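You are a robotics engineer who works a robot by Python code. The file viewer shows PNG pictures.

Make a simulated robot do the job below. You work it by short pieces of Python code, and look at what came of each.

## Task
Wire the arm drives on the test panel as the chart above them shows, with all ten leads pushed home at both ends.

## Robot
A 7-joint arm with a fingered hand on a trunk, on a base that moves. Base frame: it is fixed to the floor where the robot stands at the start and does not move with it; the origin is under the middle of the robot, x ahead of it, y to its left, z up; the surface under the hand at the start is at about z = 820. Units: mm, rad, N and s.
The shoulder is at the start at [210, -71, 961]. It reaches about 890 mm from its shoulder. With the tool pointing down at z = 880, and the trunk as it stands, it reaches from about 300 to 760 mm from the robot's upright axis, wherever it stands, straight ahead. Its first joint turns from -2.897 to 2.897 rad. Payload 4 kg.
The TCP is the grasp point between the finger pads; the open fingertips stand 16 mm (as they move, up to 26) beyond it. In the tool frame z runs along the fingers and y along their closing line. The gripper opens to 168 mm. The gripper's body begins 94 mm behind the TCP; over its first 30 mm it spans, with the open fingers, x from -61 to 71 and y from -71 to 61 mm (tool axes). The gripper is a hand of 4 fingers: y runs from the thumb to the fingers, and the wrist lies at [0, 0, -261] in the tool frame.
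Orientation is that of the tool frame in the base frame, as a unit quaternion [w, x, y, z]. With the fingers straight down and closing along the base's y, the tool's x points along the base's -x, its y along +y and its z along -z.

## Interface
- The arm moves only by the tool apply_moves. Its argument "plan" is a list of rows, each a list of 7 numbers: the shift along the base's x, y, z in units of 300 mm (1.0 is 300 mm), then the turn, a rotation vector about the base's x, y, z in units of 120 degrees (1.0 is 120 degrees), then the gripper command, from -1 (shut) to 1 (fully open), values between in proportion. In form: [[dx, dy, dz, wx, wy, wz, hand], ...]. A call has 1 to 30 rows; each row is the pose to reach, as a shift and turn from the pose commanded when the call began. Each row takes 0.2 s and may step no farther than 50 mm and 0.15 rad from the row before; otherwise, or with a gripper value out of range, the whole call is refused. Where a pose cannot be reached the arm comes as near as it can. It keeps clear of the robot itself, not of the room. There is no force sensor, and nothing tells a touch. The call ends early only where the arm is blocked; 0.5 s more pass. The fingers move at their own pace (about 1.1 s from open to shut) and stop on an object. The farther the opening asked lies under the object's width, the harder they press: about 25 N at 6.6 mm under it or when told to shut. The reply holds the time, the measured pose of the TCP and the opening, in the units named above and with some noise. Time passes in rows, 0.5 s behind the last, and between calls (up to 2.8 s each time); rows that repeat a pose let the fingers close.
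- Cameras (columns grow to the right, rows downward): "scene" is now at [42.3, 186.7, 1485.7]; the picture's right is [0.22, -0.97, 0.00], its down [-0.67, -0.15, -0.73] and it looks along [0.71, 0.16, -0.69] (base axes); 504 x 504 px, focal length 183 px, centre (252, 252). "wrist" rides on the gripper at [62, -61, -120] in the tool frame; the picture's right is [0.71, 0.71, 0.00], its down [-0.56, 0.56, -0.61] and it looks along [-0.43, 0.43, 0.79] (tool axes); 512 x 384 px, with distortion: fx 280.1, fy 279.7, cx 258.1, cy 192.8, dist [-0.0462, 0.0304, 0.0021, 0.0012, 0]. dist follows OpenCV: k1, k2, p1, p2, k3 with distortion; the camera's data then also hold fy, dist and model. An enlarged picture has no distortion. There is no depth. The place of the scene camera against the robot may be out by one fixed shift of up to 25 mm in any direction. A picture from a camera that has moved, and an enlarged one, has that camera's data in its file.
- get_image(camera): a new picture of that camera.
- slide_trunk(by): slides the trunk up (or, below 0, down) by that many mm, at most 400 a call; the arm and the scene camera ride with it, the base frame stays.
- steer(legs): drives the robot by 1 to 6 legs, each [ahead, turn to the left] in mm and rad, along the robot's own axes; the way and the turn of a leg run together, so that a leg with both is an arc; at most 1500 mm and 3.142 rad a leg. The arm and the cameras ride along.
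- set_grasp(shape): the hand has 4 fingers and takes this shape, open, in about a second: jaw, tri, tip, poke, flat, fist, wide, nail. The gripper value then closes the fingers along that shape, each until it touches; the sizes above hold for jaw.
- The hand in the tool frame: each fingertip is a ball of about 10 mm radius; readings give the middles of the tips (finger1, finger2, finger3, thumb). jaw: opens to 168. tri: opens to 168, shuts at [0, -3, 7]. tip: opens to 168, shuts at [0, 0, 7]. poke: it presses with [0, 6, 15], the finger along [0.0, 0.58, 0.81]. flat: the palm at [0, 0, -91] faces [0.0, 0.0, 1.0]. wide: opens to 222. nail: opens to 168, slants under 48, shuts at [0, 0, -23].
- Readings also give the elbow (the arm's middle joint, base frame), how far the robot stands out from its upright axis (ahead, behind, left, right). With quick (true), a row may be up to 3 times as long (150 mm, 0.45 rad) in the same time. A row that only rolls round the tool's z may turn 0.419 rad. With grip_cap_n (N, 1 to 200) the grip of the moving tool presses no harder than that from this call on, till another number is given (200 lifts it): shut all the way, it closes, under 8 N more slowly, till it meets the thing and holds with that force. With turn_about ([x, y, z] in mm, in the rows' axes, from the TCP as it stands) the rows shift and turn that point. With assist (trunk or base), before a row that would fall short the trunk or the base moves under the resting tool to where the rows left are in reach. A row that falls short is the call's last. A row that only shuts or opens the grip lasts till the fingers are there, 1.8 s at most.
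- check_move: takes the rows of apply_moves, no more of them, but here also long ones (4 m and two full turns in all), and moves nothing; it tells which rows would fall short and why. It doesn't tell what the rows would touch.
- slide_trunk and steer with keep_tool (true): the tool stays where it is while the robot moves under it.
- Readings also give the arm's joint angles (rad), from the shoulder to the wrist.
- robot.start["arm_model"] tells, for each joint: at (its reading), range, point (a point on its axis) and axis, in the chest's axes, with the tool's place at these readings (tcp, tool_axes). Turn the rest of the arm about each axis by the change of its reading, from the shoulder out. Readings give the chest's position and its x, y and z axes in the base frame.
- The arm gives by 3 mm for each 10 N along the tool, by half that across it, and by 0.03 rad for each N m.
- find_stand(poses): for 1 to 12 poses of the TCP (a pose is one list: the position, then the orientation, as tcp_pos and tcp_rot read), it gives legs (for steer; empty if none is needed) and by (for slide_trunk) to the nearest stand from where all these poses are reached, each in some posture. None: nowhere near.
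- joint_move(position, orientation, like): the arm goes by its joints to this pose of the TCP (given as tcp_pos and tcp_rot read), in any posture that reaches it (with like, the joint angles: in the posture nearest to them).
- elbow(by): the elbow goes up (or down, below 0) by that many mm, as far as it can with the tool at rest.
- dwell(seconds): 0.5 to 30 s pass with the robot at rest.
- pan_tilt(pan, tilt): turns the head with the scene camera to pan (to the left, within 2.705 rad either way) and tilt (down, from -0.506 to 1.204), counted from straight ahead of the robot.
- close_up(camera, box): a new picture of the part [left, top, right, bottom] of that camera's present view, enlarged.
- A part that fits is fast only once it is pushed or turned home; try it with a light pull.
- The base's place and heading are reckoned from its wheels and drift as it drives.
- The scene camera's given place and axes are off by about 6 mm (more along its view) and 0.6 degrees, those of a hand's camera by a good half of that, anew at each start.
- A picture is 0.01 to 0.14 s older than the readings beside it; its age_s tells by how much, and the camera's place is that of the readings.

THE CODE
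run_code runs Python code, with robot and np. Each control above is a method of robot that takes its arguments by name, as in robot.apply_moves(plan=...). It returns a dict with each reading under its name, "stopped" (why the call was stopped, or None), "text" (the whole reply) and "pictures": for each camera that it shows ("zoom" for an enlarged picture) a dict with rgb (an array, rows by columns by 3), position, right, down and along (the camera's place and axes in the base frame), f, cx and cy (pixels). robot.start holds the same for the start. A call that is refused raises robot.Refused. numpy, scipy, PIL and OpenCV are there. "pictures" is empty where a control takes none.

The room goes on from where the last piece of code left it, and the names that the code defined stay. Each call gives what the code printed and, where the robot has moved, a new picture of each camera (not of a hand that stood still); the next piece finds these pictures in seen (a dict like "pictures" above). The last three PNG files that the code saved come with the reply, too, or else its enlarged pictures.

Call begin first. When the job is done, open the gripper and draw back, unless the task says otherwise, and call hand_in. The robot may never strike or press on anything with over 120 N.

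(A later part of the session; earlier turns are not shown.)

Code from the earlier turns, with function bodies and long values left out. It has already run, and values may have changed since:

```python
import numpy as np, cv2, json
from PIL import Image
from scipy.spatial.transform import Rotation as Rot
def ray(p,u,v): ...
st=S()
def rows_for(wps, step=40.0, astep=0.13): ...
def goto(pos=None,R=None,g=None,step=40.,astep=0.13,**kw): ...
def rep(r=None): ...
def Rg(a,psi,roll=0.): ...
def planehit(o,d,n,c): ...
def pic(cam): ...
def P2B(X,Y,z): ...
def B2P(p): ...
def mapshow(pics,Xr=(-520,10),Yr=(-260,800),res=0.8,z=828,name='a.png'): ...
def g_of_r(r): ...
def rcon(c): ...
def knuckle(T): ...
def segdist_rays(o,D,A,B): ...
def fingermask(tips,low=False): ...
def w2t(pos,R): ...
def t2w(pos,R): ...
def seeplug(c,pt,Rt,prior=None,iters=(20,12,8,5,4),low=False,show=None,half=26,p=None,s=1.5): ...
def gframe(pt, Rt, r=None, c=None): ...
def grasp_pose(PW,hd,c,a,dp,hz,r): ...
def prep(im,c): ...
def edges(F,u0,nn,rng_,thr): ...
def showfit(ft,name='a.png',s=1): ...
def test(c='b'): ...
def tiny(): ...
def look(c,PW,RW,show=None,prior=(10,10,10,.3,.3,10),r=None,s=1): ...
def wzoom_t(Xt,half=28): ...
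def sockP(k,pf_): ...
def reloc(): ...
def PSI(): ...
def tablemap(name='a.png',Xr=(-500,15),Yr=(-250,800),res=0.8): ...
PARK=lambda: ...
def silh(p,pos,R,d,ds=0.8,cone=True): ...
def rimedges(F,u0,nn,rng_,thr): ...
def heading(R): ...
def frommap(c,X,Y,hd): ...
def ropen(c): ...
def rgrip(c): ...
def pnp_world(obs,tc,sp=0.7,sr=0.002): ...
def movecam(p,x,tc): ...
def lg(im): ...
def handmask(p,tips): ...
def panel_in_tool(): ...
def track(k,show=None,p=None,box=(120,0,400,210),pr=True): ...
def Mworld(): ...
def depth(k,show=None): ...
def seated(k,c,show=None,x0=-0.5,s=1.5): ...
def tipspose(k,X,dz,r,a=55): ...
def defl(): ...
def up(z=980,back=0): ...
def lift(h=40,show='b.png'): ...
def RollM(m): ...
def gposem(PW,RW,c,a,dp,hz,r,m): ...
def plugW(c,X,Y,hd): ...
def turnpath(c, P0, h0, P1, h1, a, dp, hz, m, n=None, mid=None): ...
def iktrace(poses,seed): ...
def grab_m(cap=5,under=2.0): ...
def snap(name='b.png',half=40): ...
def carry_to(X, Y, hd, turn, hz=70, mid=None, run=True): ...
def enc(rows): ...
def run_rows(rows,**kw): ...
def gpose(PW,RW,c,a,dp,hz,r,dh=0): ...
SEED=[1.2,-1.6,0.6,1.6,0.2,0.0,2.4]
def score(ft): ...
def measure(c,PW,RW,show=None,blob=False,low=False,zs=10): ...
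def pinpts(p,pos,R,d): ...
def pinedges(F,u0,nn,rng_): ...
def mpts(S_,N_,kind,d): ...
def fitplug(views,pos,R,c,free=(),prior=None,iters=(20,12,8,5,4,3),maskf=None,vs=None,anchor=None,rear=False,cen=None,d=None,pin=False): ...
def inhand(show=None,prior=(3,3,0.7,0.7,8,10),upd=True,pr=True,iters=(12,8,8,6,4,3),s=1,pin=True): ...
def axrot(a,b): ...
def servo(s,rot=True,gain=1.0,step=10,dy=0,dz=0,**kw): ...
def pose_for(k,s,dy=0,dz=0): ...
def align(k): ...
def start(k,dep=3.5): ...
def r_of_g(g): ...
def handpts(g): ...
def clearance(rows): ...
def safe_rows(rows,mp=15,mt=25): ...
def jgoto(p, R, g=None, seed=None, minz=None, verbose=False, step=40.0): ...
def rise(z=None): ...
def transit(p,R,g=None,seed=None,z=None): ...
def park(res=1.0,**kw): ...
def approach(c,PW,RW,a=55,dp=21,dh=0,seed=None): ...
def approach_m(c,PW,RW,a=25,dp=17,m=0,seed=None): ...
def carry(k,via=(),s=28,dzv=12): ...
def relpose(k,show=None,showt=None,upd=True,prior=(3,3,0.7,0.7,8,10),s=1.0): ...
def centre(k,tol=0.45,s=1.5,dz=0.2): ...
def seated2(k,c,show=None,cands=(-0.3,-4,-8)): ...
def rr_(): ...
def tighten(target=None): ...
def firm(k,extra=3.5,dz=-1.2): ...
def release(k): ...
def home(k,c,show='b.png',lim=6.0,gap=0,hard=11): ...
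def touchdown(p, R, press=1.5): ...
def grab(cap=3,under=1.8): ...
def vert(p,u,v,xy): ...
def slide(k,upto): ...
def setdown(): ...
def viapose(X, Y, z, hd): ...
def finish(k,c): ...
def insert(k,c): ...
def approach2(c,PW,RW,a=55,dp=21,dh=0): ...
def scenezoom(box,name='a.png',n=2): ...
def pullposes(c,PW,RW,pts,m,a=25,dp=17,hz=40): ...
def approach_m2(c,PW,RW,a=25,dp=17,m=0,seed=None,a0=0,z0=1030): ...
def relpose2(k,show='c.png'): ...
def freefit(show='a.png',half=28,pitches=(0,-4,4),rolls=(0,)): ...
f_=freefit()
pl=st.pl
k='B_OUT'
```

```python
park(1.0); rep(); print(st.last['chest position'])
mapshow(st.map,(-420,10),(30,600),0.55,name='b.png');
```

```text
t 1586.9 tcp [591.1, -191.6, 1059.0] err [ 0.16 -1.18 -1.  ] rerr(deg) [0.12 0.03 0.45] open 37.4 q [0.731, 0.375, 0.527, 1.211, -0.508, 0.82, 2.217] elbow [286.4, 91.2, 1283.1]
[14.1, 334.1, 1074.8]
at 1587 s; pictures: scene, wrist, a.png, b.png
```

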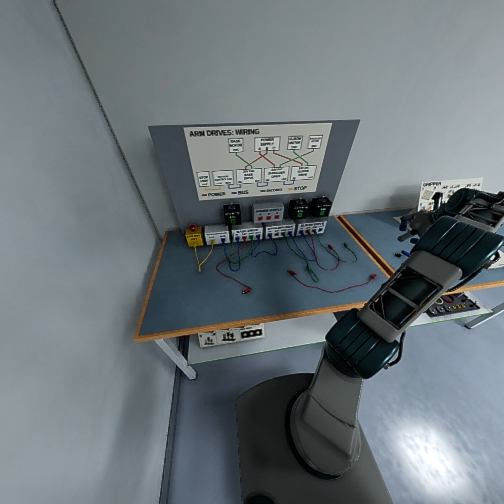

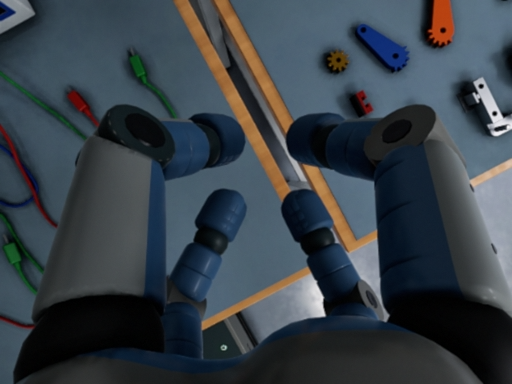

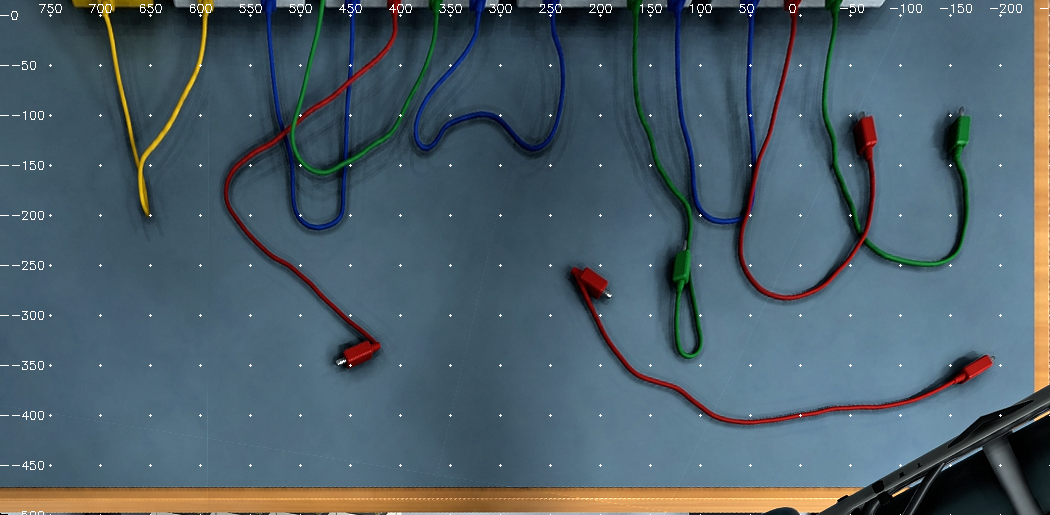

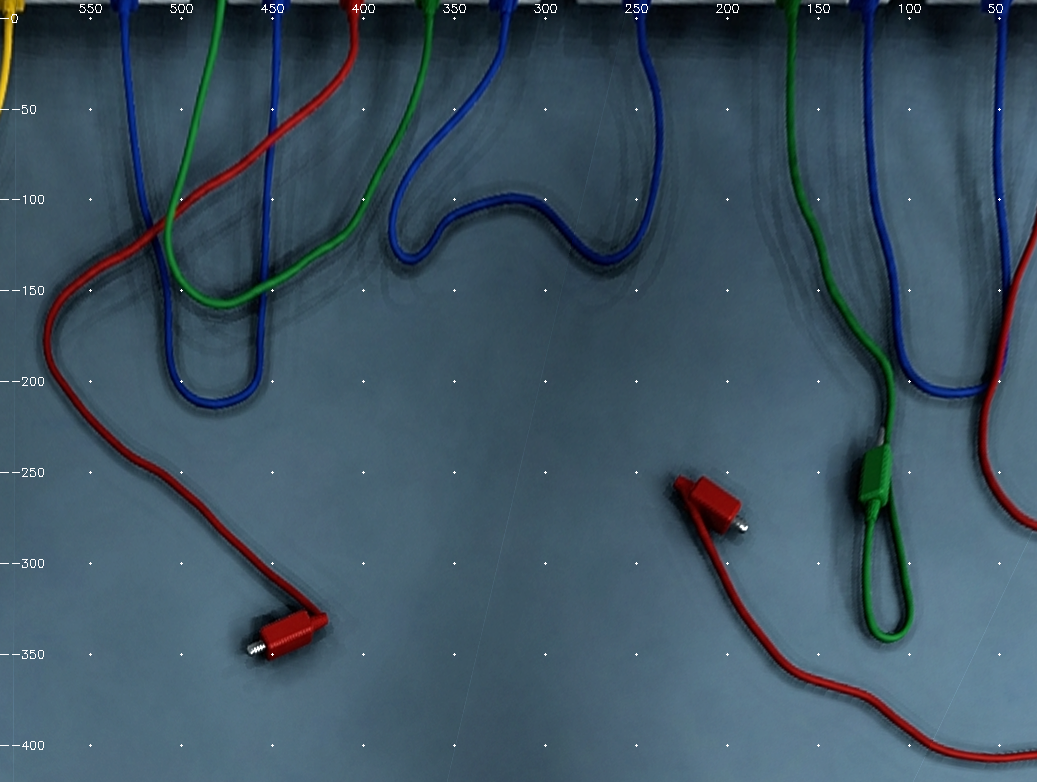

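```python
PW,RW=frommap('r',-353,-178,-55)
tr=iktrace([gpose(PW,RW,'r',55,22,45,26),gpose(PW,RW,'r',55,22,10,26)],st.last['joint angles']); print(tr.round(2))
ft=approach('r',PW,RW,a=55,dp=21); rep()
```

```text
map: front at [-345.92 -186.43  826.54] heading -59.1 n 109 / 117 0.48
[[ 0.2   0.78  0.59  2.08  0.04 -0.49  2.4   0.  ]
 [ 0.21  0.77  0.71  2.05  0.04 -0.58  2.4   0.  ]]
 plug [-344.9 -183.7  826.7] ypr [-59.6   0.   -0.1] n 102 10 15 0.22 | defl [-2.  -2.9 -0.5]
 plug [-345.7 -183.2  825.7] ypr [-59.9  -0.1  -0.1] n 93 11 15 0.32 | defl [-1.4 -3.5 -0.1]
t 1591.2 tcp [562.0, -134.4, 862.7] err [-1.12 -3.62 -0.08] rerr(deg) [ 0.2  -0.01  0.26] open 32.2 q [0.272, 0.67, 0.649, 2.087, 0.082, -0.552, 2.449] elbow [353.5, 156.6, 1261.8]
at 1591 s; pictures: scene, wrist, a.png
```

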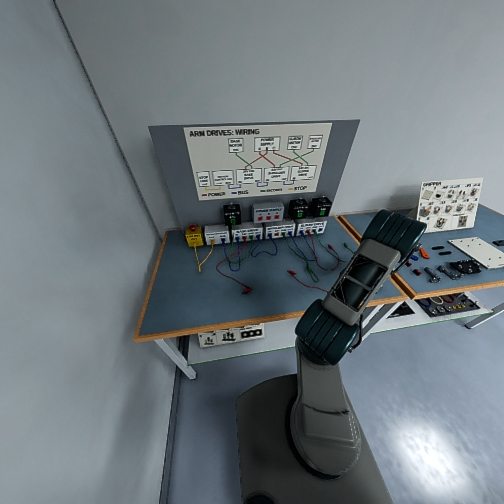

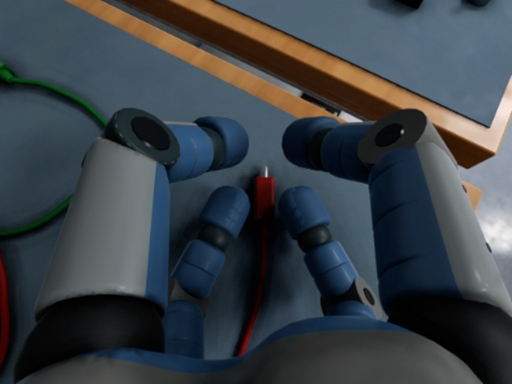

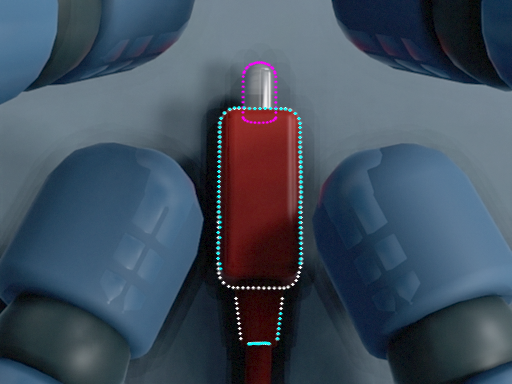

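```python
ft=grab(); ft=lift(40,'b.png'); goto(None,None,None,grip_cap_n=8); st.last=robot.dwell(seconds=0.7)
wps=[(P2B(-365,-130,980),Rg(58,-35),None),(P2B(-360,-20,1090),Rg(70,-10),None),(P2B(-330,110,1200),Rg(85,10),None),(P2B(-290,210,1310),Rg(100,20),None),(P2B(-265,240,1395),Rg(105,22),None),(P2B(-185,300,1395),Rg(105,22),None)]
print(iktrace([(w[0],w[1]) for w in wps],st.last['joint angles']).round(2))
safe_rows(rows_for(wps,14,0.05)); st.last=robot.dwell(seconds=5); rep()
scenezoom([200,170,330,300])
```

```text
touchdown at -1.5, give 3.0
 shut: 24.1 [17.6 19.9 19.9 18.9] defl [-1.  -2.5  0.3]
  (weak fit: pitch kept)
 in hand: pinch [-22.6  -0.5   4.6] tilt,yaw,roll [55.1 -1.5 -1.4] | tip [-340.6 -193.4  825.5] ypr [-61.4   0.1  -1.4] n 58 11 4 10 0.29 | defl [-1.  -2.5  0.3]
 in hand: pinch [-22.7   0.5   4.9] tilt,yaw,roll [53.9 -0.6  4.8] | tip [-339.9 -193.   866.1] ypr [-60.5  -1.1   4.8] n 59 6 4 12 0.48 | defl [ 0.  -2.4 -0.1]
[[ 0.53  0.65  0.17  2.36 -0.45 -0.31  1.93  0.  ]
 [ 0.63  0.87 -0.1   2.52 -1.11  0.01  1.56  0.  ]
 [ 1.13 -0.19 -0.34  2.52 -1.09 -0.21  1.83  0.02]
 [ 0.91 -0.22 -0.4   2.38 -1.09 -0.39  1.99  0.  ]
 [ 0.77 -0.19 -0.41  2.13 -0.94 -0.35  2.23  0.  ]
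 [ 0.49 -0.18 -0.26  2.   -0.67 -0.39  2.25  0.  ]]
t 1623.4 tcp [700.0, 345.1, 1396.3] err [ 0.4  -3.11  1.3 ] rerr(deg) [-0.08 -0.15 -0.12] open 24.7 q [0.408, -0.007, -0.269, 2.011, -0.763, -0.387, 2.234] elbow [196.4, 292.3, 1337.6]
at 1624 s; pictures: scene, wrist, b.png, a.png
```

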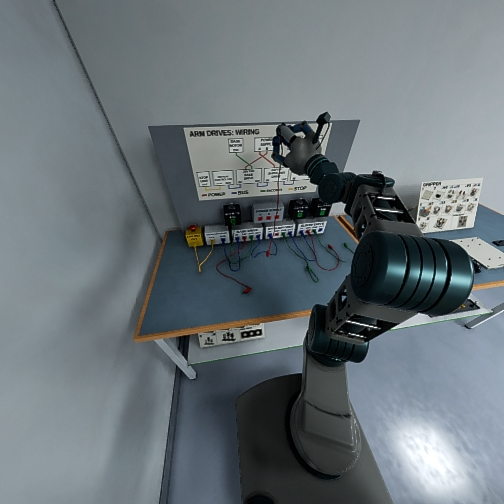

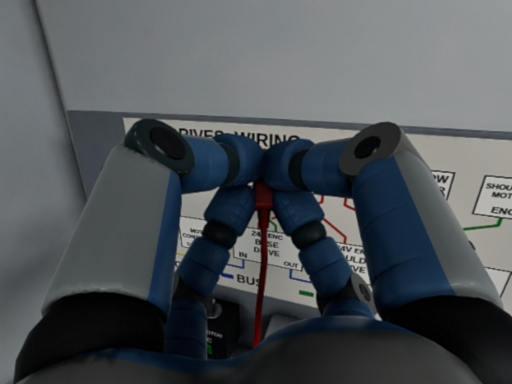

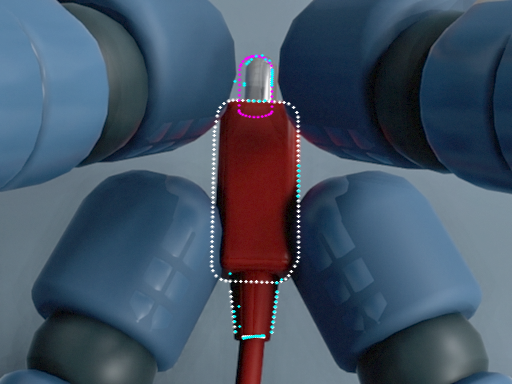

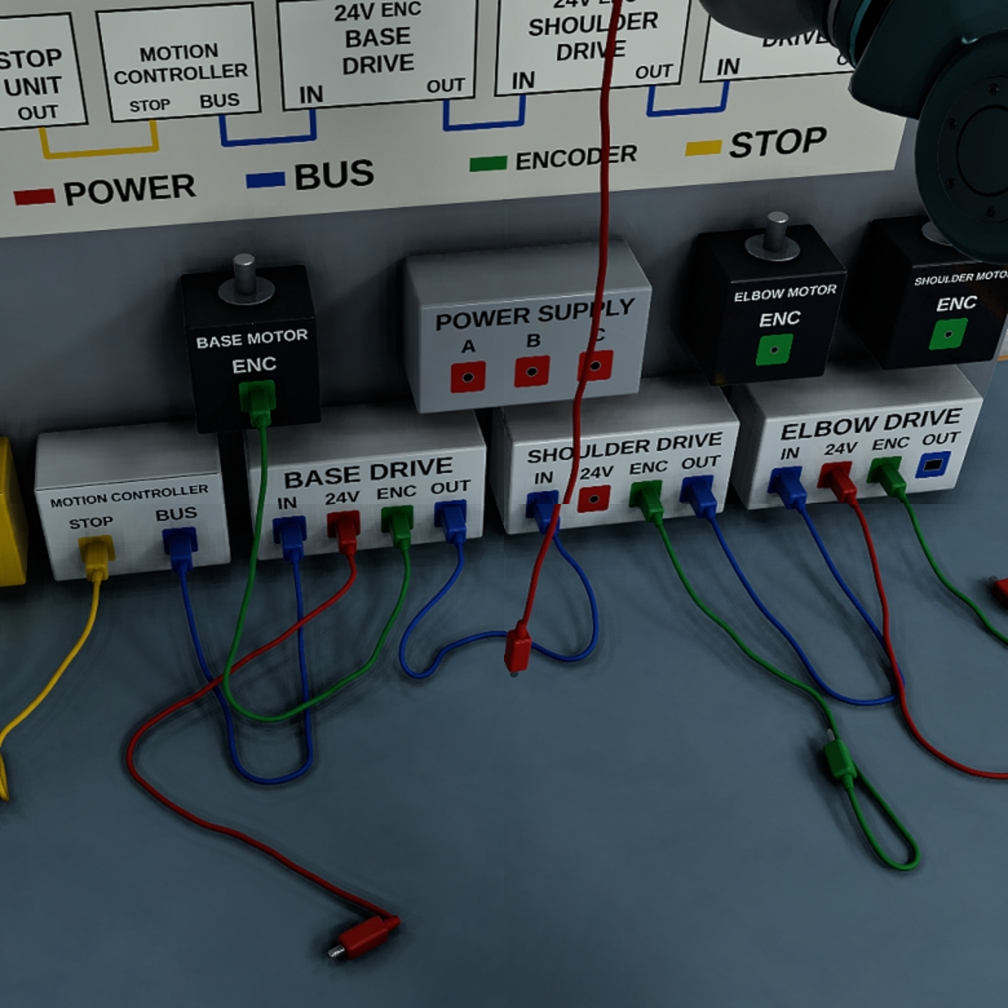

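```python
full=pic('scene'); print(B2P(planehit(*ray(full,266.3,256.9),np.array([0,0,1.]),873)))
st.last=robot.dwell(seconds=3)
wps=[(P2B(-175,312,1355),Rg(105,22),None,5),(P2B(-175,312,1338),Rg(105,22),None,4),(P2B(-218,302,1319),Rg(104,22),None,8),(P2B(-272,290,1272),Rg(98,24),None,10),(P2B(-315,278,1205),Rg(88,26),None,10)]
print(iktrace([(w[0],w[1]) for w in wps],st.last['joint angles']).round(2))
safe_rows(rows_for(wps,10,0.05)); rep()
scenezoom([210,200,330,320])
```

```text
[-185.25  321.81  873.  ]
[[ 0.38 -0.03 -0.22  2.12 -0.76 -0.51  2.13  0.  ]
 [ 0.39 -0.05 -0.2   2.17 -0.78 -0.56  2.07  0.  ]
 [ 0.49 -0.08 -0.32  2.34 -0.87 -0.55  2.01  0.  ]
 [ 0.7  -0.2  -0.44  2.52 -0.98 -0.45  1.94  0.  ]
 [ 1.17 -0.93 -0.36  2.52 -0.71 -0.43  1.99  0.01]]
t 1639.3 tcp [571.6, 316.0, 1204.1] err [ 0.21 -1.43 -0.9 ] rerr(deg) [-0.01  0.04  0.13] open 24.7 q [1.072, -0.723, -0.4, 2.567, -0.824, -0.393, 1.932] elbow [96.9, 217.4, 1331.2]
at 1640 s; pictures: scene, wrist, a.png
```

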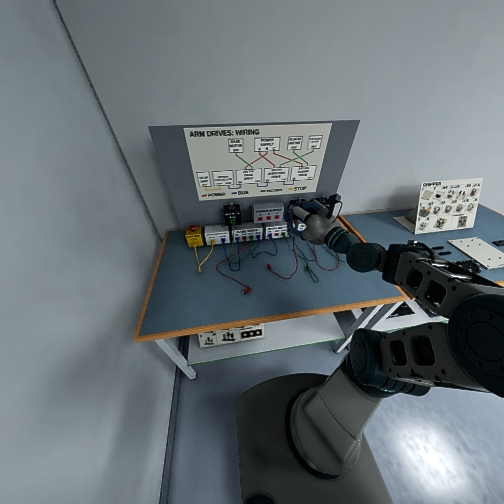

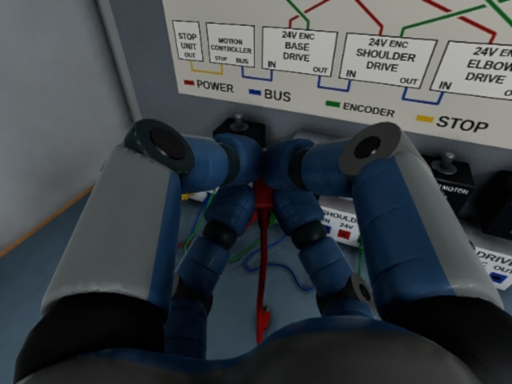

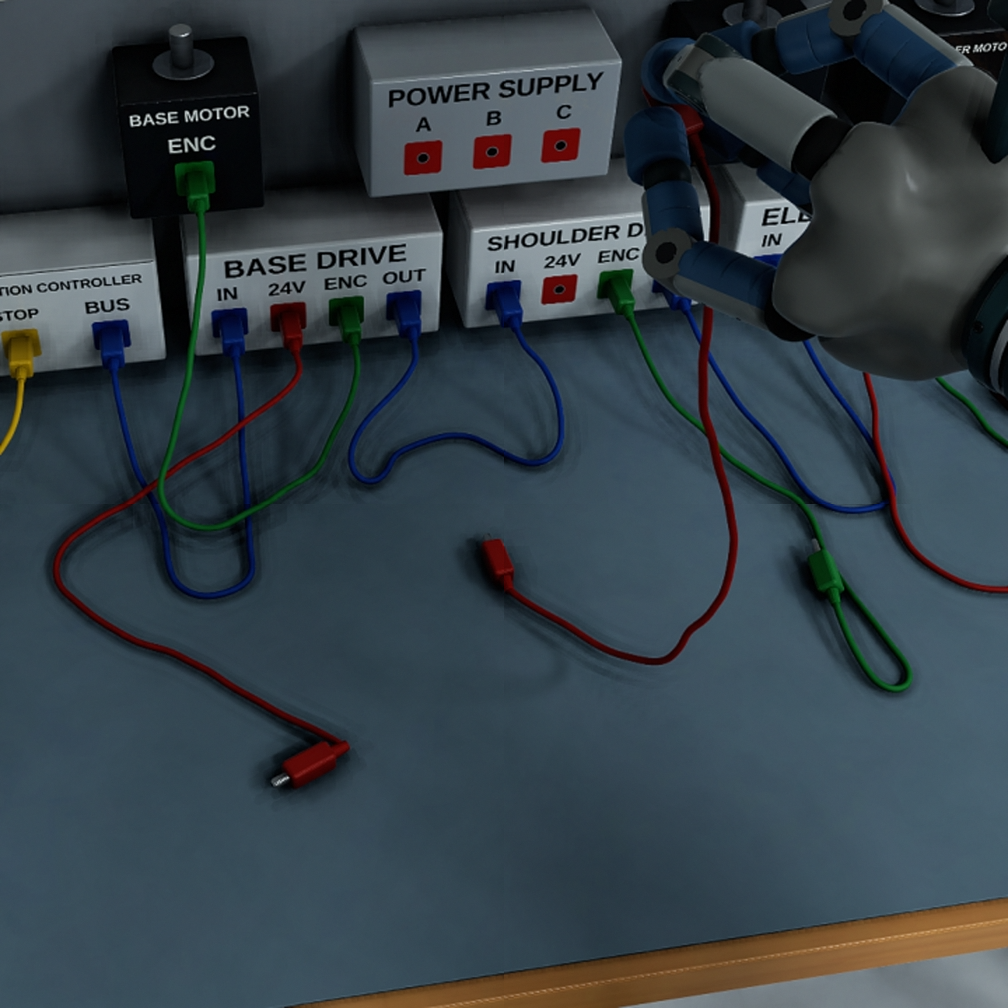

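```python
wps=[(P2B(-320,235,1120),Rg(72,22),None,12),(P2B(-270,205,1020),Rg(60,14),None,12),(P2B(-150,212,930),Rg(55,PSI()),None,12)]
print(iktrace([(w[0],w[1]) for w in wps],st.last['joint angles']).round(2))
safe_rows(rows_for(wps,12,0.05)); goto(None,None,None,grip_cap_n=3); st.last=robot.dwell(seconds=1.2); print(rr_()); f_=freefit('b.png'); rep()
```

```text
[[ 1.24 -0.96 -0.29  2.52 -0.59 -0.24  1.99  0.  ]
 [ 1.06 -0.88 -0.04  2.47 -0.33 -0.29  2.07  0.  ]
 [ 0.75 -0.74  0.43  2.14 -0.02 -0.39  2.34  0.  ]]
[17.9 20.2 21.2 19.6]
0 0 [array([-23.2,  -0.1,   5.2]), array([51.2,  0.2,  0.1])] 66 10 6 0.32
-4 0 [array([-23.2,  -0.2,   6.3]), array([49.9, -0.1, -2.1])] 65 10 4 0.41
4 0 [array([-23.2,   0. ,   6.1]), array([50.1,  0.3,  0.7])] 67 10 5 0.51
t 1651.4 tcp [740.8, 261.5, 930.4] err [ 0.3  -1.29  0.4 ] rerr(deg) [-0.06  0.17  0.21] open 24.8 q [0.84, -0.852, 0.449, 2.093, 0.0, -0.358, 2.358] elbow [333.5, 231.4, 1300.3]
at 1652 s; pictures: scene, wrist, b.png
```

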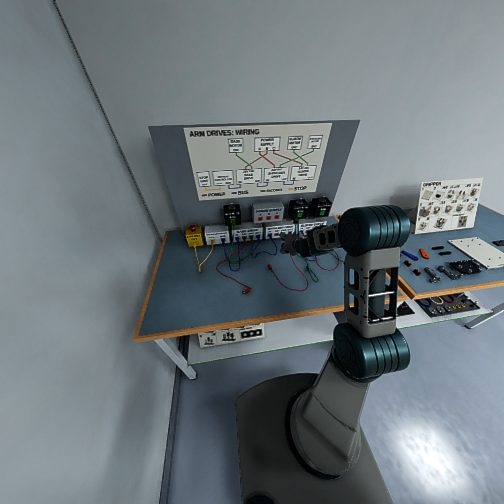

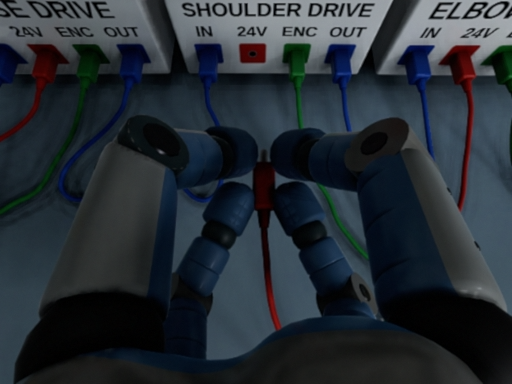

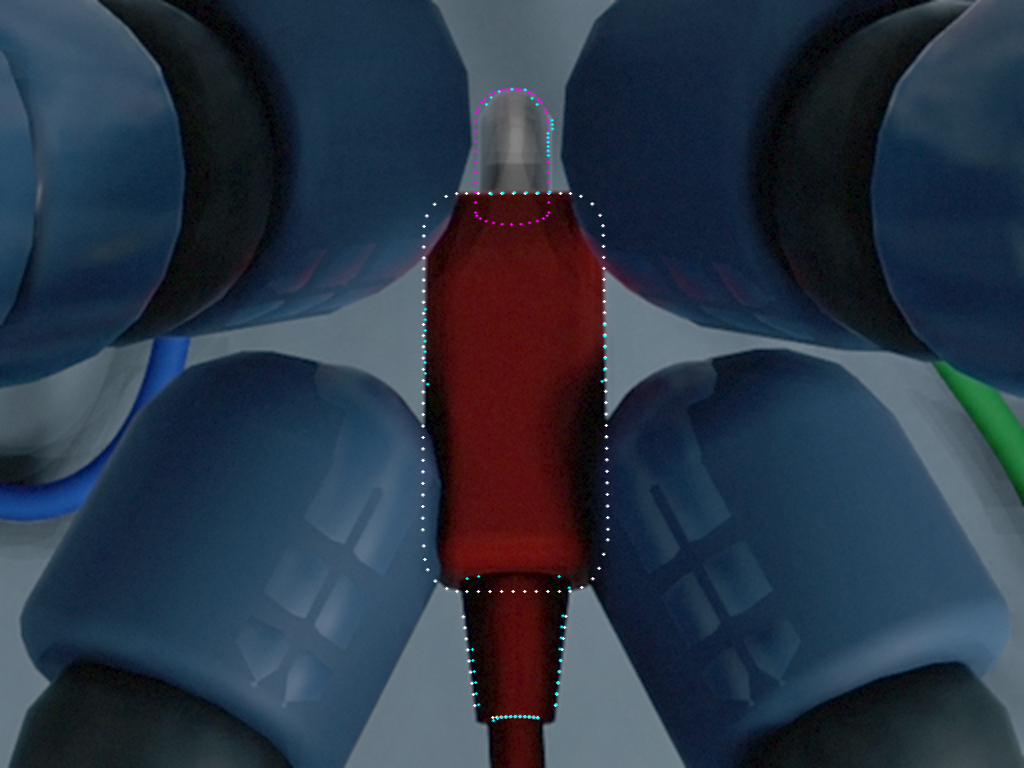

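```python
pl=st.pl; pl['pt'],pl['Rt']=f_['pos'],f_['R']; pl['anchor']=(f_['pos'],f_['R'])
k='S_24'; r=carry(k,dzv=25); r=align(k); print(centre(k)); relpose(k,'c.png',s=1.5);
```

```text
tip-hole [-29.34  -2.38  -0.83] ypr [-0.1  0.3 -1. ] | pinch [-23.2  -0.    5.4] n 65 10 5 23 0.44 | panel 200 defl [-0.9 -2.9 -0.7]
 tip-hole [-9.83 -0.32  1.55] ypr [-0.2  0.4 -0.1] | pinch [-23.2   0.    5.4] n 68 11 5 20 0.38 | panel 117 defl [-1.  -3.1 -0.6]
 tip-hole [-4.57  0.64 -0.35] ypr [-0.1 -1.9  0.3] | pinch [-23.1   0.1   5.8] n 70 11 5 22 0.43 | panel 82 defl [-0.4 -1.8 -0.1]
  (weak fit: pitch kept)
 tip-hole [-1.78  0.08  0.46] ypr [ 0.1 -2.1  0.9] | pinch [-23.2   0.1   5.9] n 76 11 6 22 0.32 | panel 40 defl [-0.  -1.8  0.1]
True
 tip-hole [-1.98  0.11  0.81] ypr [-0.2 -2.2 -1.3] | pinch [-23.1  -0.3   5.6] n 68 10 5 23 0.37 | panel 41 defl [-0.  -1.8  0.1]
at 1670 s; pictures: scene, wrist, c.png
```

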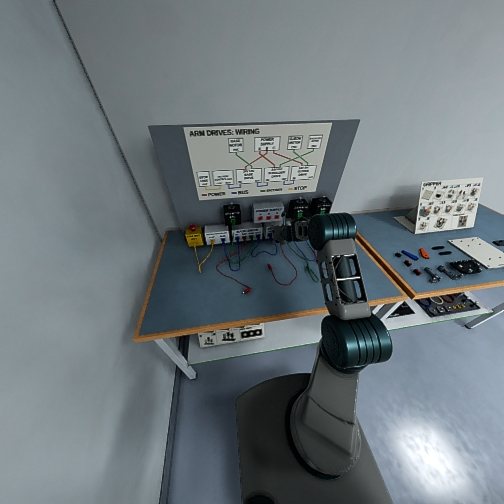

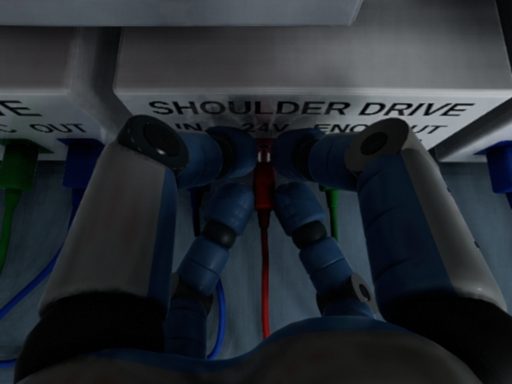

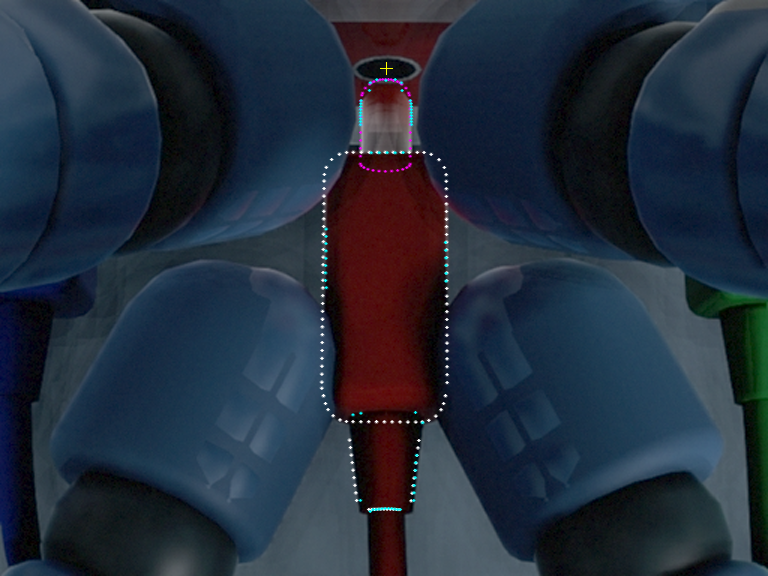

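```python
insert(k,'r')
```

```text
tip-hole [ 2.1  -0.11 -0.53] ypr [ 0.3  1.  -1.1] | pinch [-21.7  -0.5   5.5] n 78 10 6 11 0.31 | panel 14 defl [-1.9 -2.8  0.7]
 firm: 24.1 [ 7.8 18.  18.6 12.3] defl [-0.6 -4.3  0.1]
  push [(3.0, [-3.0, -2.4, -0.5]), (6.0, [-4.2, -2.4, -1.3]), (9.0, [-6.5, -3.6, 0.0]), (11.9, [-8.3, -2.5, 0.5])] advance 5.4 of 7.4
 open: 35.0 [25.5 24.9 26.6 26.9]
 seated S_24 : gap 4.01 [-0.1 -0. ] ypr [ 1.3 -2.  -3. ] n 98 10 0.30 panel 116
 home: (defl,advance-gap) [(-0.2, 1.8), (-1.5, 2.7), (-3.7, 2.7), (-4.8, 3.8), (-4.5, 6.3), (-6.5, 6.5), (-5.9, 9.3), (-7.7, 9.7)] [-8.3 -2.3  1.6]
 seated S_24 : gap -0.52 [-0.1 -0.2] ypr [-0.  -1.2 -0.2] n 81 11 0.16 panel 80
final gap S_24 -0.52
at 1700 s; pictures: scene, wrist, a.png, b.png
```

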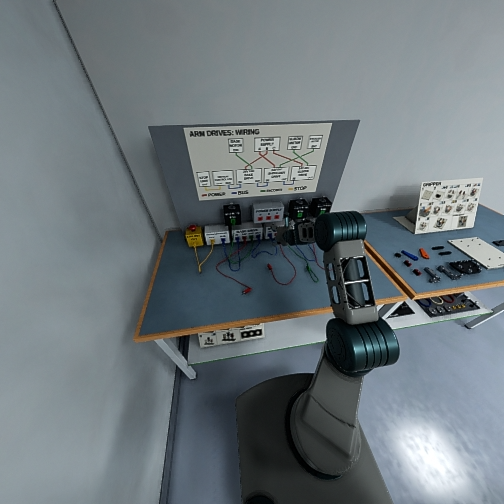

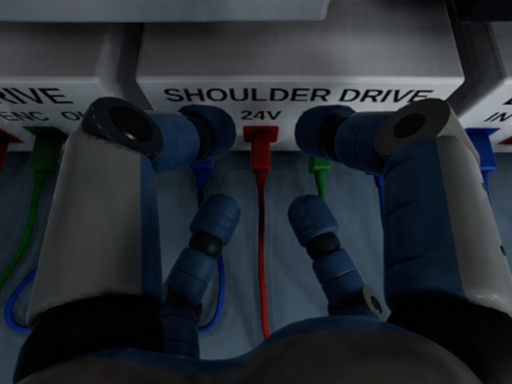

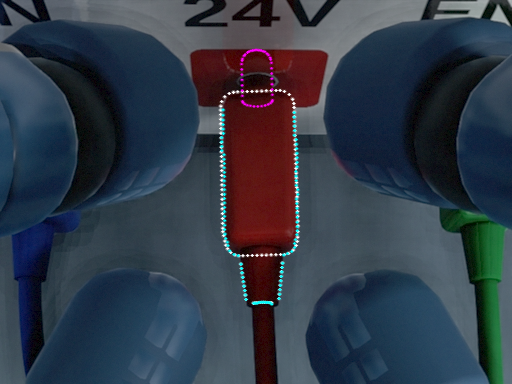

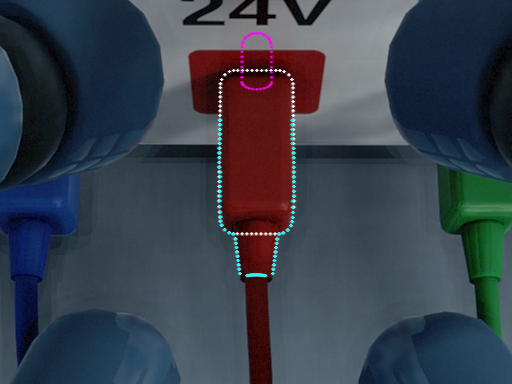

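```python
COL={'STOP_OUT':'y','MC_STOP':'y','MC_BUS':'b','B_IN':'b','B_24':'r','B_ENC':'g','B_OUT':'b','S_IN':'b','S_24':'r','S_ENC':'g','S_OUT':'b','E_IN':'b','E_24':'r','E_ENC':'g','BM':'g','A':'r','B':'r','C':'r','EM':'g','SM':'g'}
tiles=[]; gaps={}
for kk in ['S_IN','B_OUT','S_24','S_ENC','S_OUT','E_IN','E_24','E_ENC']:
    st.dP=None; p,R=tipspose(kk,-62,32,34); safe_rows(rows_for([(p,R,g_of_r(34))],20),10,15); st.last=robot.dwell(seconds=0.5)
    ft=seated2(kk,COL[kk],'t.png'); gaps[kk]=round(float(st.gap),2); tiles.append(np.array(Image.open('t.png'))[:, 128:384])
Image.fromarray(np.vstack([np.hstack(tiles[:4]),np.hstack(tiles[4:])])).save('a.png'); print(gaps)
```

```text
seated S_IN : gap -0.77 [ 0.2 -0.2] ypr [ 0.8 -2.2  3.4] n 65 11 0.26 panel 54
 seated B_OUT : gap -0.72 [ 0.5 -0.2] ypr [ 0.7 -2.   5.4] n 65 11 0.19 panel 39
 seated S_24 : gap -0.39 [-0.2 -0.2] ypr [-0.1 -1.2 -0.4] n 84 11 0.18 panel 53
 seated S_ENC : gap -0.44 [-0.  -0.3] ypr [-0.1 -1.6  4.2] n 83 11 0.38 panel 46
 seated S_OUT : gap -0.96 [ 0.3 -0.2] ypr [ 0.3 -2.8  0.8] n 65 11 0.24 panel 44
 seated E_IN : gap -0.48 [ 0.3 -0.2] ypr [ 1.  -2.4  3.5] n 66 11 0.31 panel 42
 seated E_24 : gap -0.12 [-0.3 -0. ] ypr [ 0.9 -1.2 -0.6] n 85 11 0.29 panel 42
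 seated E_ENC : gap -0.41 [ 0.4 -0. ] ypr [ 0.6 -0.8 -1.8] n 84 11 0.24 panel 47
{'S_IN': -0.77, 'B_OUT': -0.72, 'S_24': -0.39, 'S_ENC': -0.44, 'S_OUT': -0.96, 'E_IN': -0.48, 'E_24': -0.12, 'E_ENC': -0.41}
at 1713 s; pictures: scene, wrist, t.png, a.png
```

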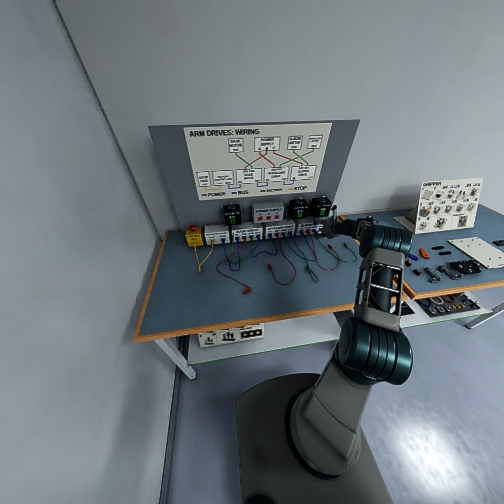

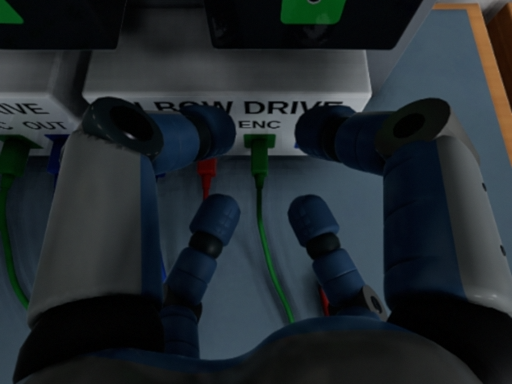

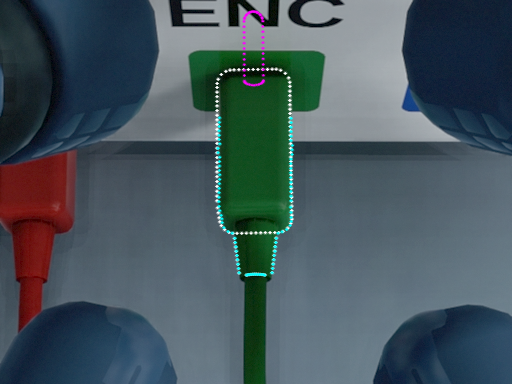

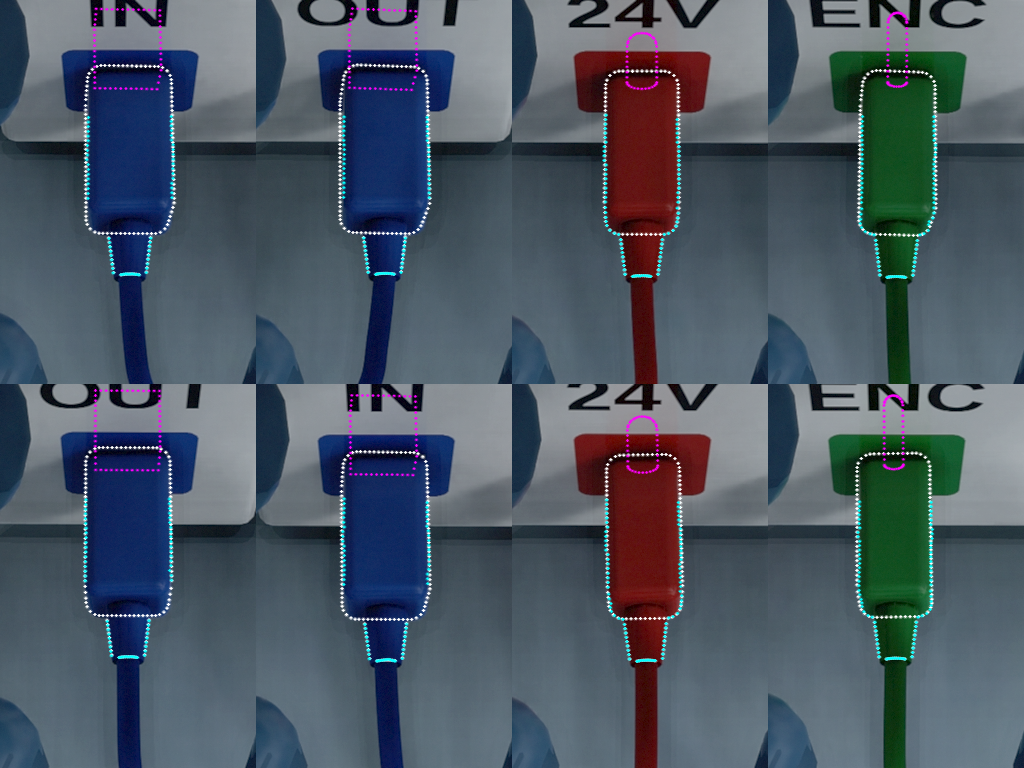

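```python
park(1.0); rep(); print(st.last['chest position'])
```

```text
t 1717.7 tcp [590.8, -193.1, 1060.5] err [-0.14 -2.68  0.5 ] rerr(deg) [0.06 0.1  0.33] open 37.0 q [1.166, -0.244, 0.508, 1.237, -0.347, 0.801, 2.25] elbow [251.5, 68.7, 1288.8]
[13.5, 334.1, 1075.8]
at 1718 s; pictures: scene, wrist, a.png
```

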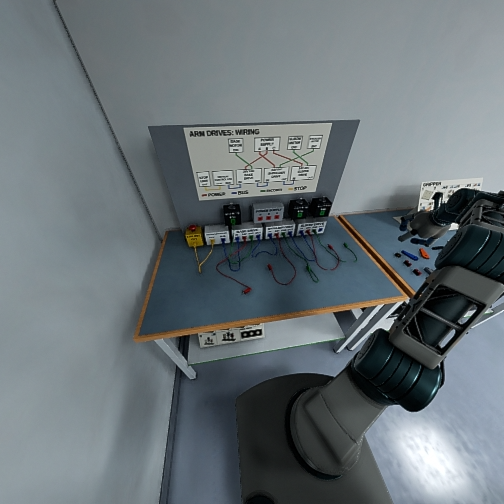

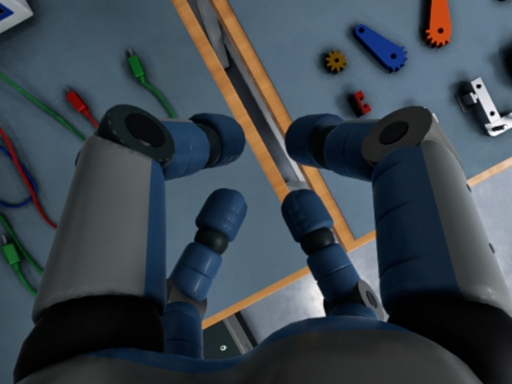

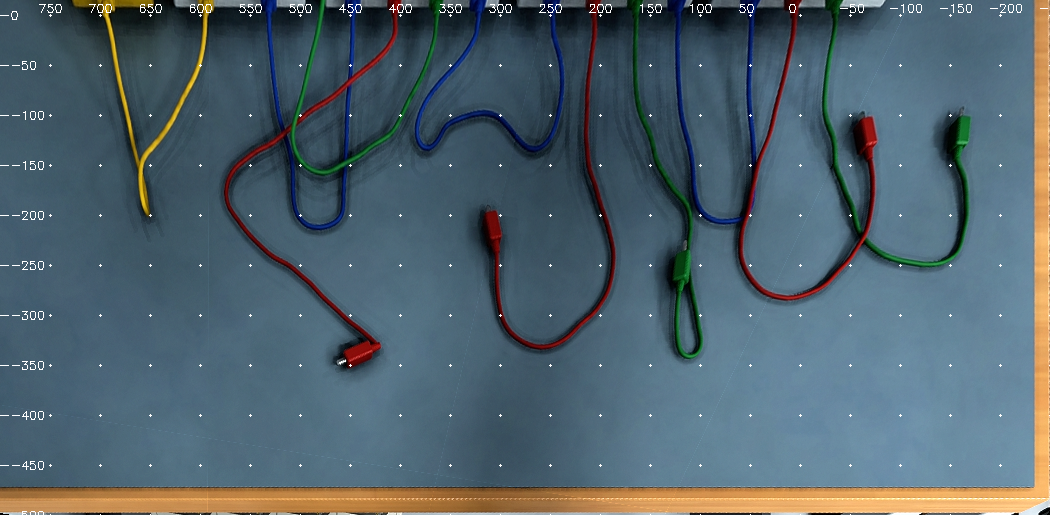

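```python
PW,RW=frommap('r',-210,308,10)
print(iktrace([gpose(PW,RW,'r',55,22,45,26),gpose(PW,RW,'r',55,22,10,26)],SEED).round(2))
ft=approach('r',PW,RW,a=55,dp=21); rep()
```

```text
map: front at [-199.11  311.4   826.55] heading 12.7 n 106 / 125 0.19
[[ 1.45 -1.71  0.69  1.89  0.03 -0.39  2.39  0.  ]
 [ 1.44 -1.7   0.79  1.87  0.03 -0.48  2.39  0.  ]]
 plug [-197.2  314.   826.6] ypr [11.8  0.4  2.6] n 116 11 15 0.26 | defl [-1.5 -2.9  0.9]
 plug [-198.5  313.5  826.3] ypr [11.5  0.1 -0.1] n 98 9 14 0.45 | defl [-1.3 -3.7  0.9]
t 1723.5 tcp [668.6, 352.8, 863.4] err [-1.01 -3.77  0.92] rerr(deg) [-0.13 -0.19  0.04] open 31.8 q [0.731, -0.888, 0.543, 2.363, -0.059, -0.724, 2.283] elbow [367.8, 266.7, 1278.5]
at 1724 s; pictures: scene, wrist, a.png
```

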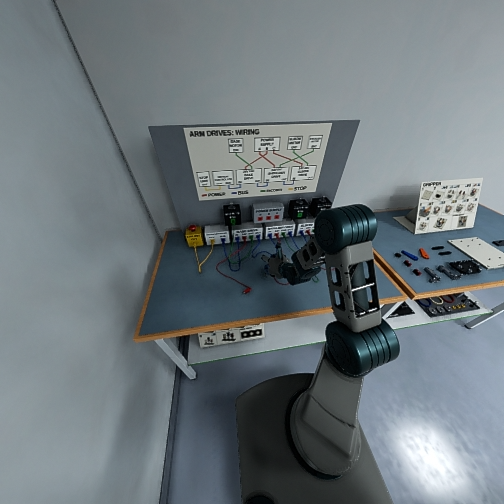

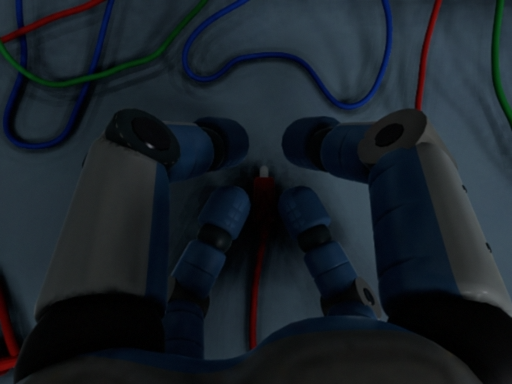

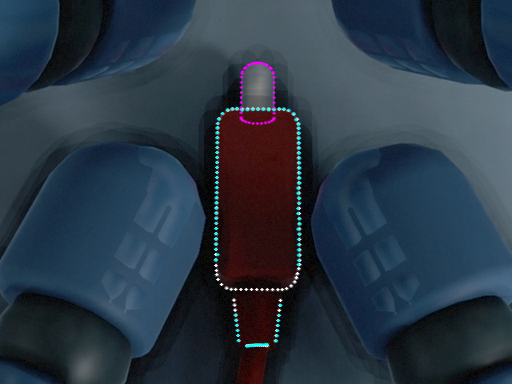

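```python
ft=grab(); ft=lift(40,'b.png'); k='A'
r=carry(k,via=[viapose(-130,318,960,5)],dzv=8); f_=freefit('a.png')
```

```text
touchdown at -2.8, give 1.7
 shut: 25.1 [17.7 19.8 19.8 18.9] defl [-0.5 -2.1  1.4]
 in hand: pinch [-20.7   0.1   4.6] tilt,yaw,roll [55.  -1.6  2.5] | tip [-188.8  314.9  824.3] ypr [10.   0.   2.5] n 44 11 6 6 0.20 | defl [-0.5 -2.1  1.4]
 in hand: pinch [-20.9  -0.1   5.2] tilt,yaw,roll [54.2 -2.  -1.2] | tip [-188.5  314.6  864.2] ypr [ 9.5 -0.8 -1.2] n 58 9 6 13 0.15 | defl [-0.7 -2.1  0.3]
 tip-hole [-29.49  -2.12   1.03] ypr [ 0.3 -1.2 -0.7] | pinch [-20.8  -0.2   4.7] n 67 9 5 15 0.38 | panel 117 defl [-0.4 -2.4  0.1]
0 0 [array([-20.9,  -0. ,   7.5]), array([49.7, -1.6, -0.2])] 67 11 0 0.47
-4 0 [array([-20.9,  -0. ,   7.6]), array([49.6, -1.7, -0.2])] 68 11 0 0.56
4 0 [array([-20.9,  -0. ,   7.4]), array([49.9, -1.7, -0.2])] 68 11 0 0.53
at 1739 s; pictures: scene, wrist, b.png, a.png
```

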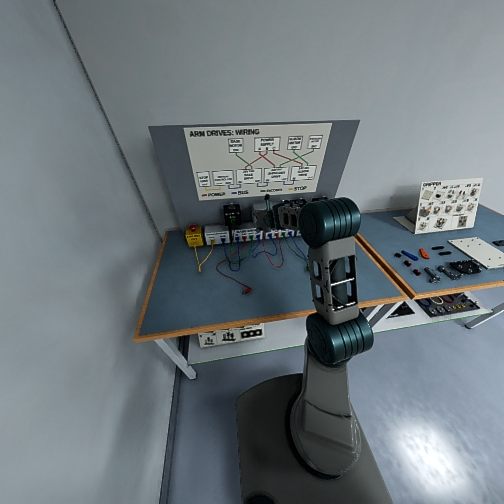

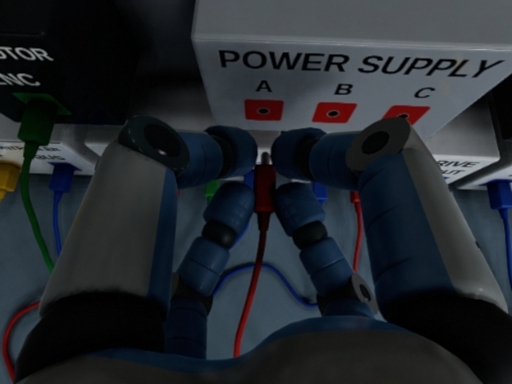

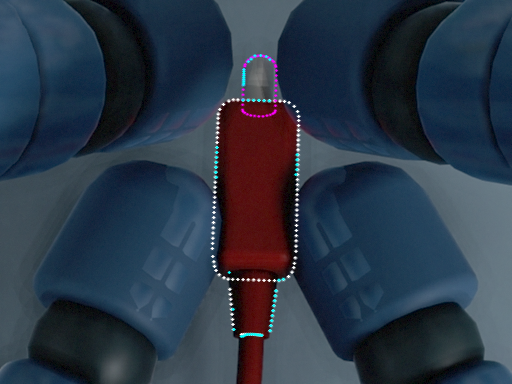

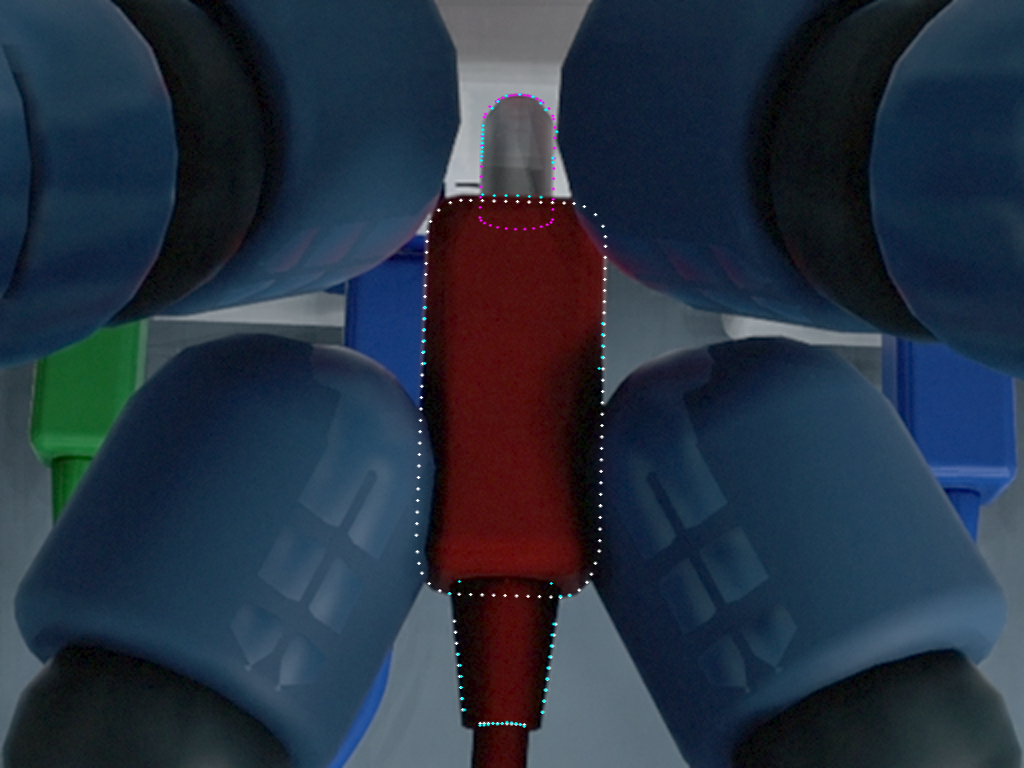

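```python
r=align(k); print(centre(k)); relpose(k,'c.png',s=1.5);
```

```text
tip-hole [-9.45  0.2   0.5 ] ypr [-0.  -0.6 -0.5] | pinch [-20.8  -0.1   5.2] n 74 8 5 20 0.62 | panel 45 defl [-1.  -1.1  0.4]
  (weak fit: pitch kept)
 tip-hole [-3.9   0.04 -0.62] ypr [ 0.  -0.9 -1.4] | pinch [-20.8  -0.1   5.2] n 72 8 5 19 0.61 | panel 26 defl [ 1.  -2.6  0.1]
 tip-hole [-2.67 -0.02  1.96] ypr [ 0.1 -5.  -0.7] | pinch [-20.7  -0.1   5.8] n 75 11 5 18 0.62 | panel 20 defl [-1.3 -3.8  0.4]
 tip-hole [-1.1  -0.19 -0.53] ypr [ 0.  -1.   0.4] | pinch [-20.8  -0.    5.1] n 72 10 4 16 0.63 | panel 17 defl [-0.7 -3.4  0.4]
  (weak fit: pitch kept)
 tip-hole [-1.22 -0.12  0.2 ] ypr [ 0.1 -1.  -0.2] | pinch [-20.8  -0.1   5.2] n 73 9 4 20 0.66 | panel 17 defl [-0.1 -3.7  0.1]
True
  (weak fit: pitch kept)
 tip-hole [-1.17 -0.08  0.16] ypr [ 0.1 -1.1 -0.3] | pinch [-20.8  -0.1   5.2] n 74 8 4 17 0.63 | panel 17 defl [-0.1 -3.7  0.1]
at 1756 s; pictures: scene, wrist, c.png
```

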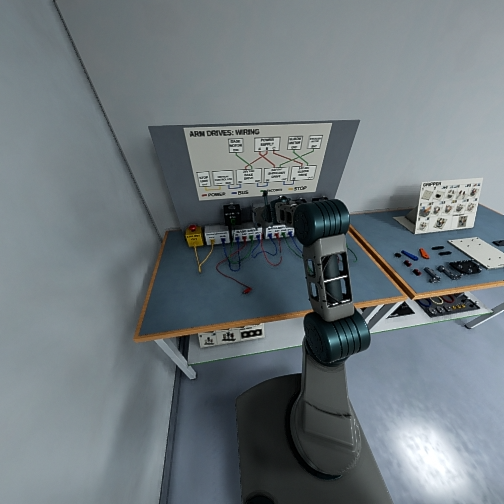

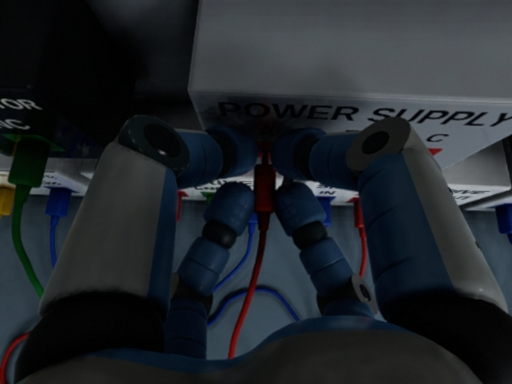

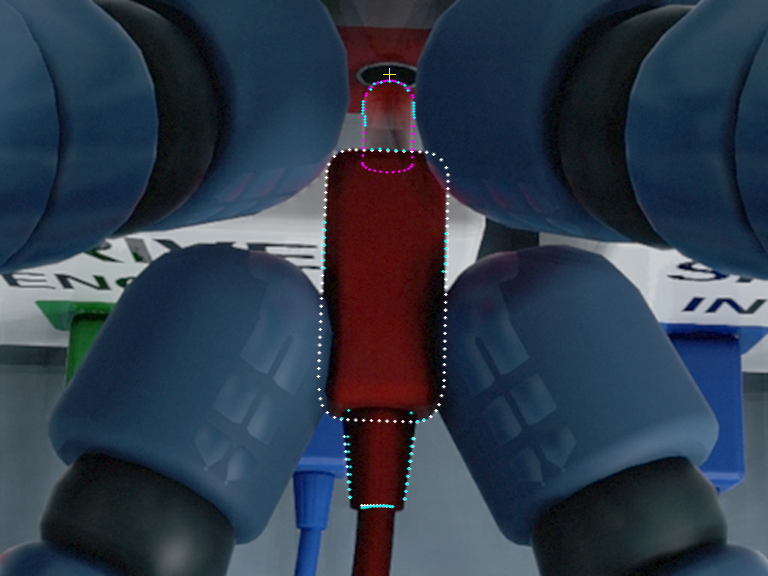

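```python
goto(st.pos-[0,0,0.5]); insert(k,'r')
```

```text
track: too few patches 1
  (weak fit: pitch kept)
 tip-hole [ 3.08 -0.68 -0.7 ] ypr [-1.1 -0.9  0.3] | pinch [-20.4   0.    5.5] n 66 10 1 9 0.48 | panel 0 defl [-1.1 -3.6  1.8]
 firm: 23.9 [ 8.4 19.1 18.4 11.5] defl [-2.5 -2.5  2.6]
  push [(3.0, [-1.6, -2.3, 1.0]), (6.0, [-3.2, -3.5, 1.0]), (9.0, [-5.3, -2.9, 1.2]), (10.9, [-5.2, -3.3, -0.2])] advance 6.8 of 6.4
 open: 32.7 [25.5 26.2 26.2 26.3]
 seated A : gap 0.64 [-0.1 -0.5] ypr [-0.4 -3.7 -0.1] n 87 11 0.52 panel 56
 home: (defl,advance-gap) [(-1.2, 4.1), (-1.1, 6.5), (-3.3, 6.5), (-4.7, 7.2), (-5.3, 8.9), (-7.0, 9.4)] [-7.8 -3.3  2.4]
 seated A : gap -0.53 [-0.1 -0.4] ypr [ 0.1 -1.5 -0.6] n 81 11 0.51 panel 128
final gap A -0.53
at 1787 s; pictures: scene, wrist, a.png, b.png
```

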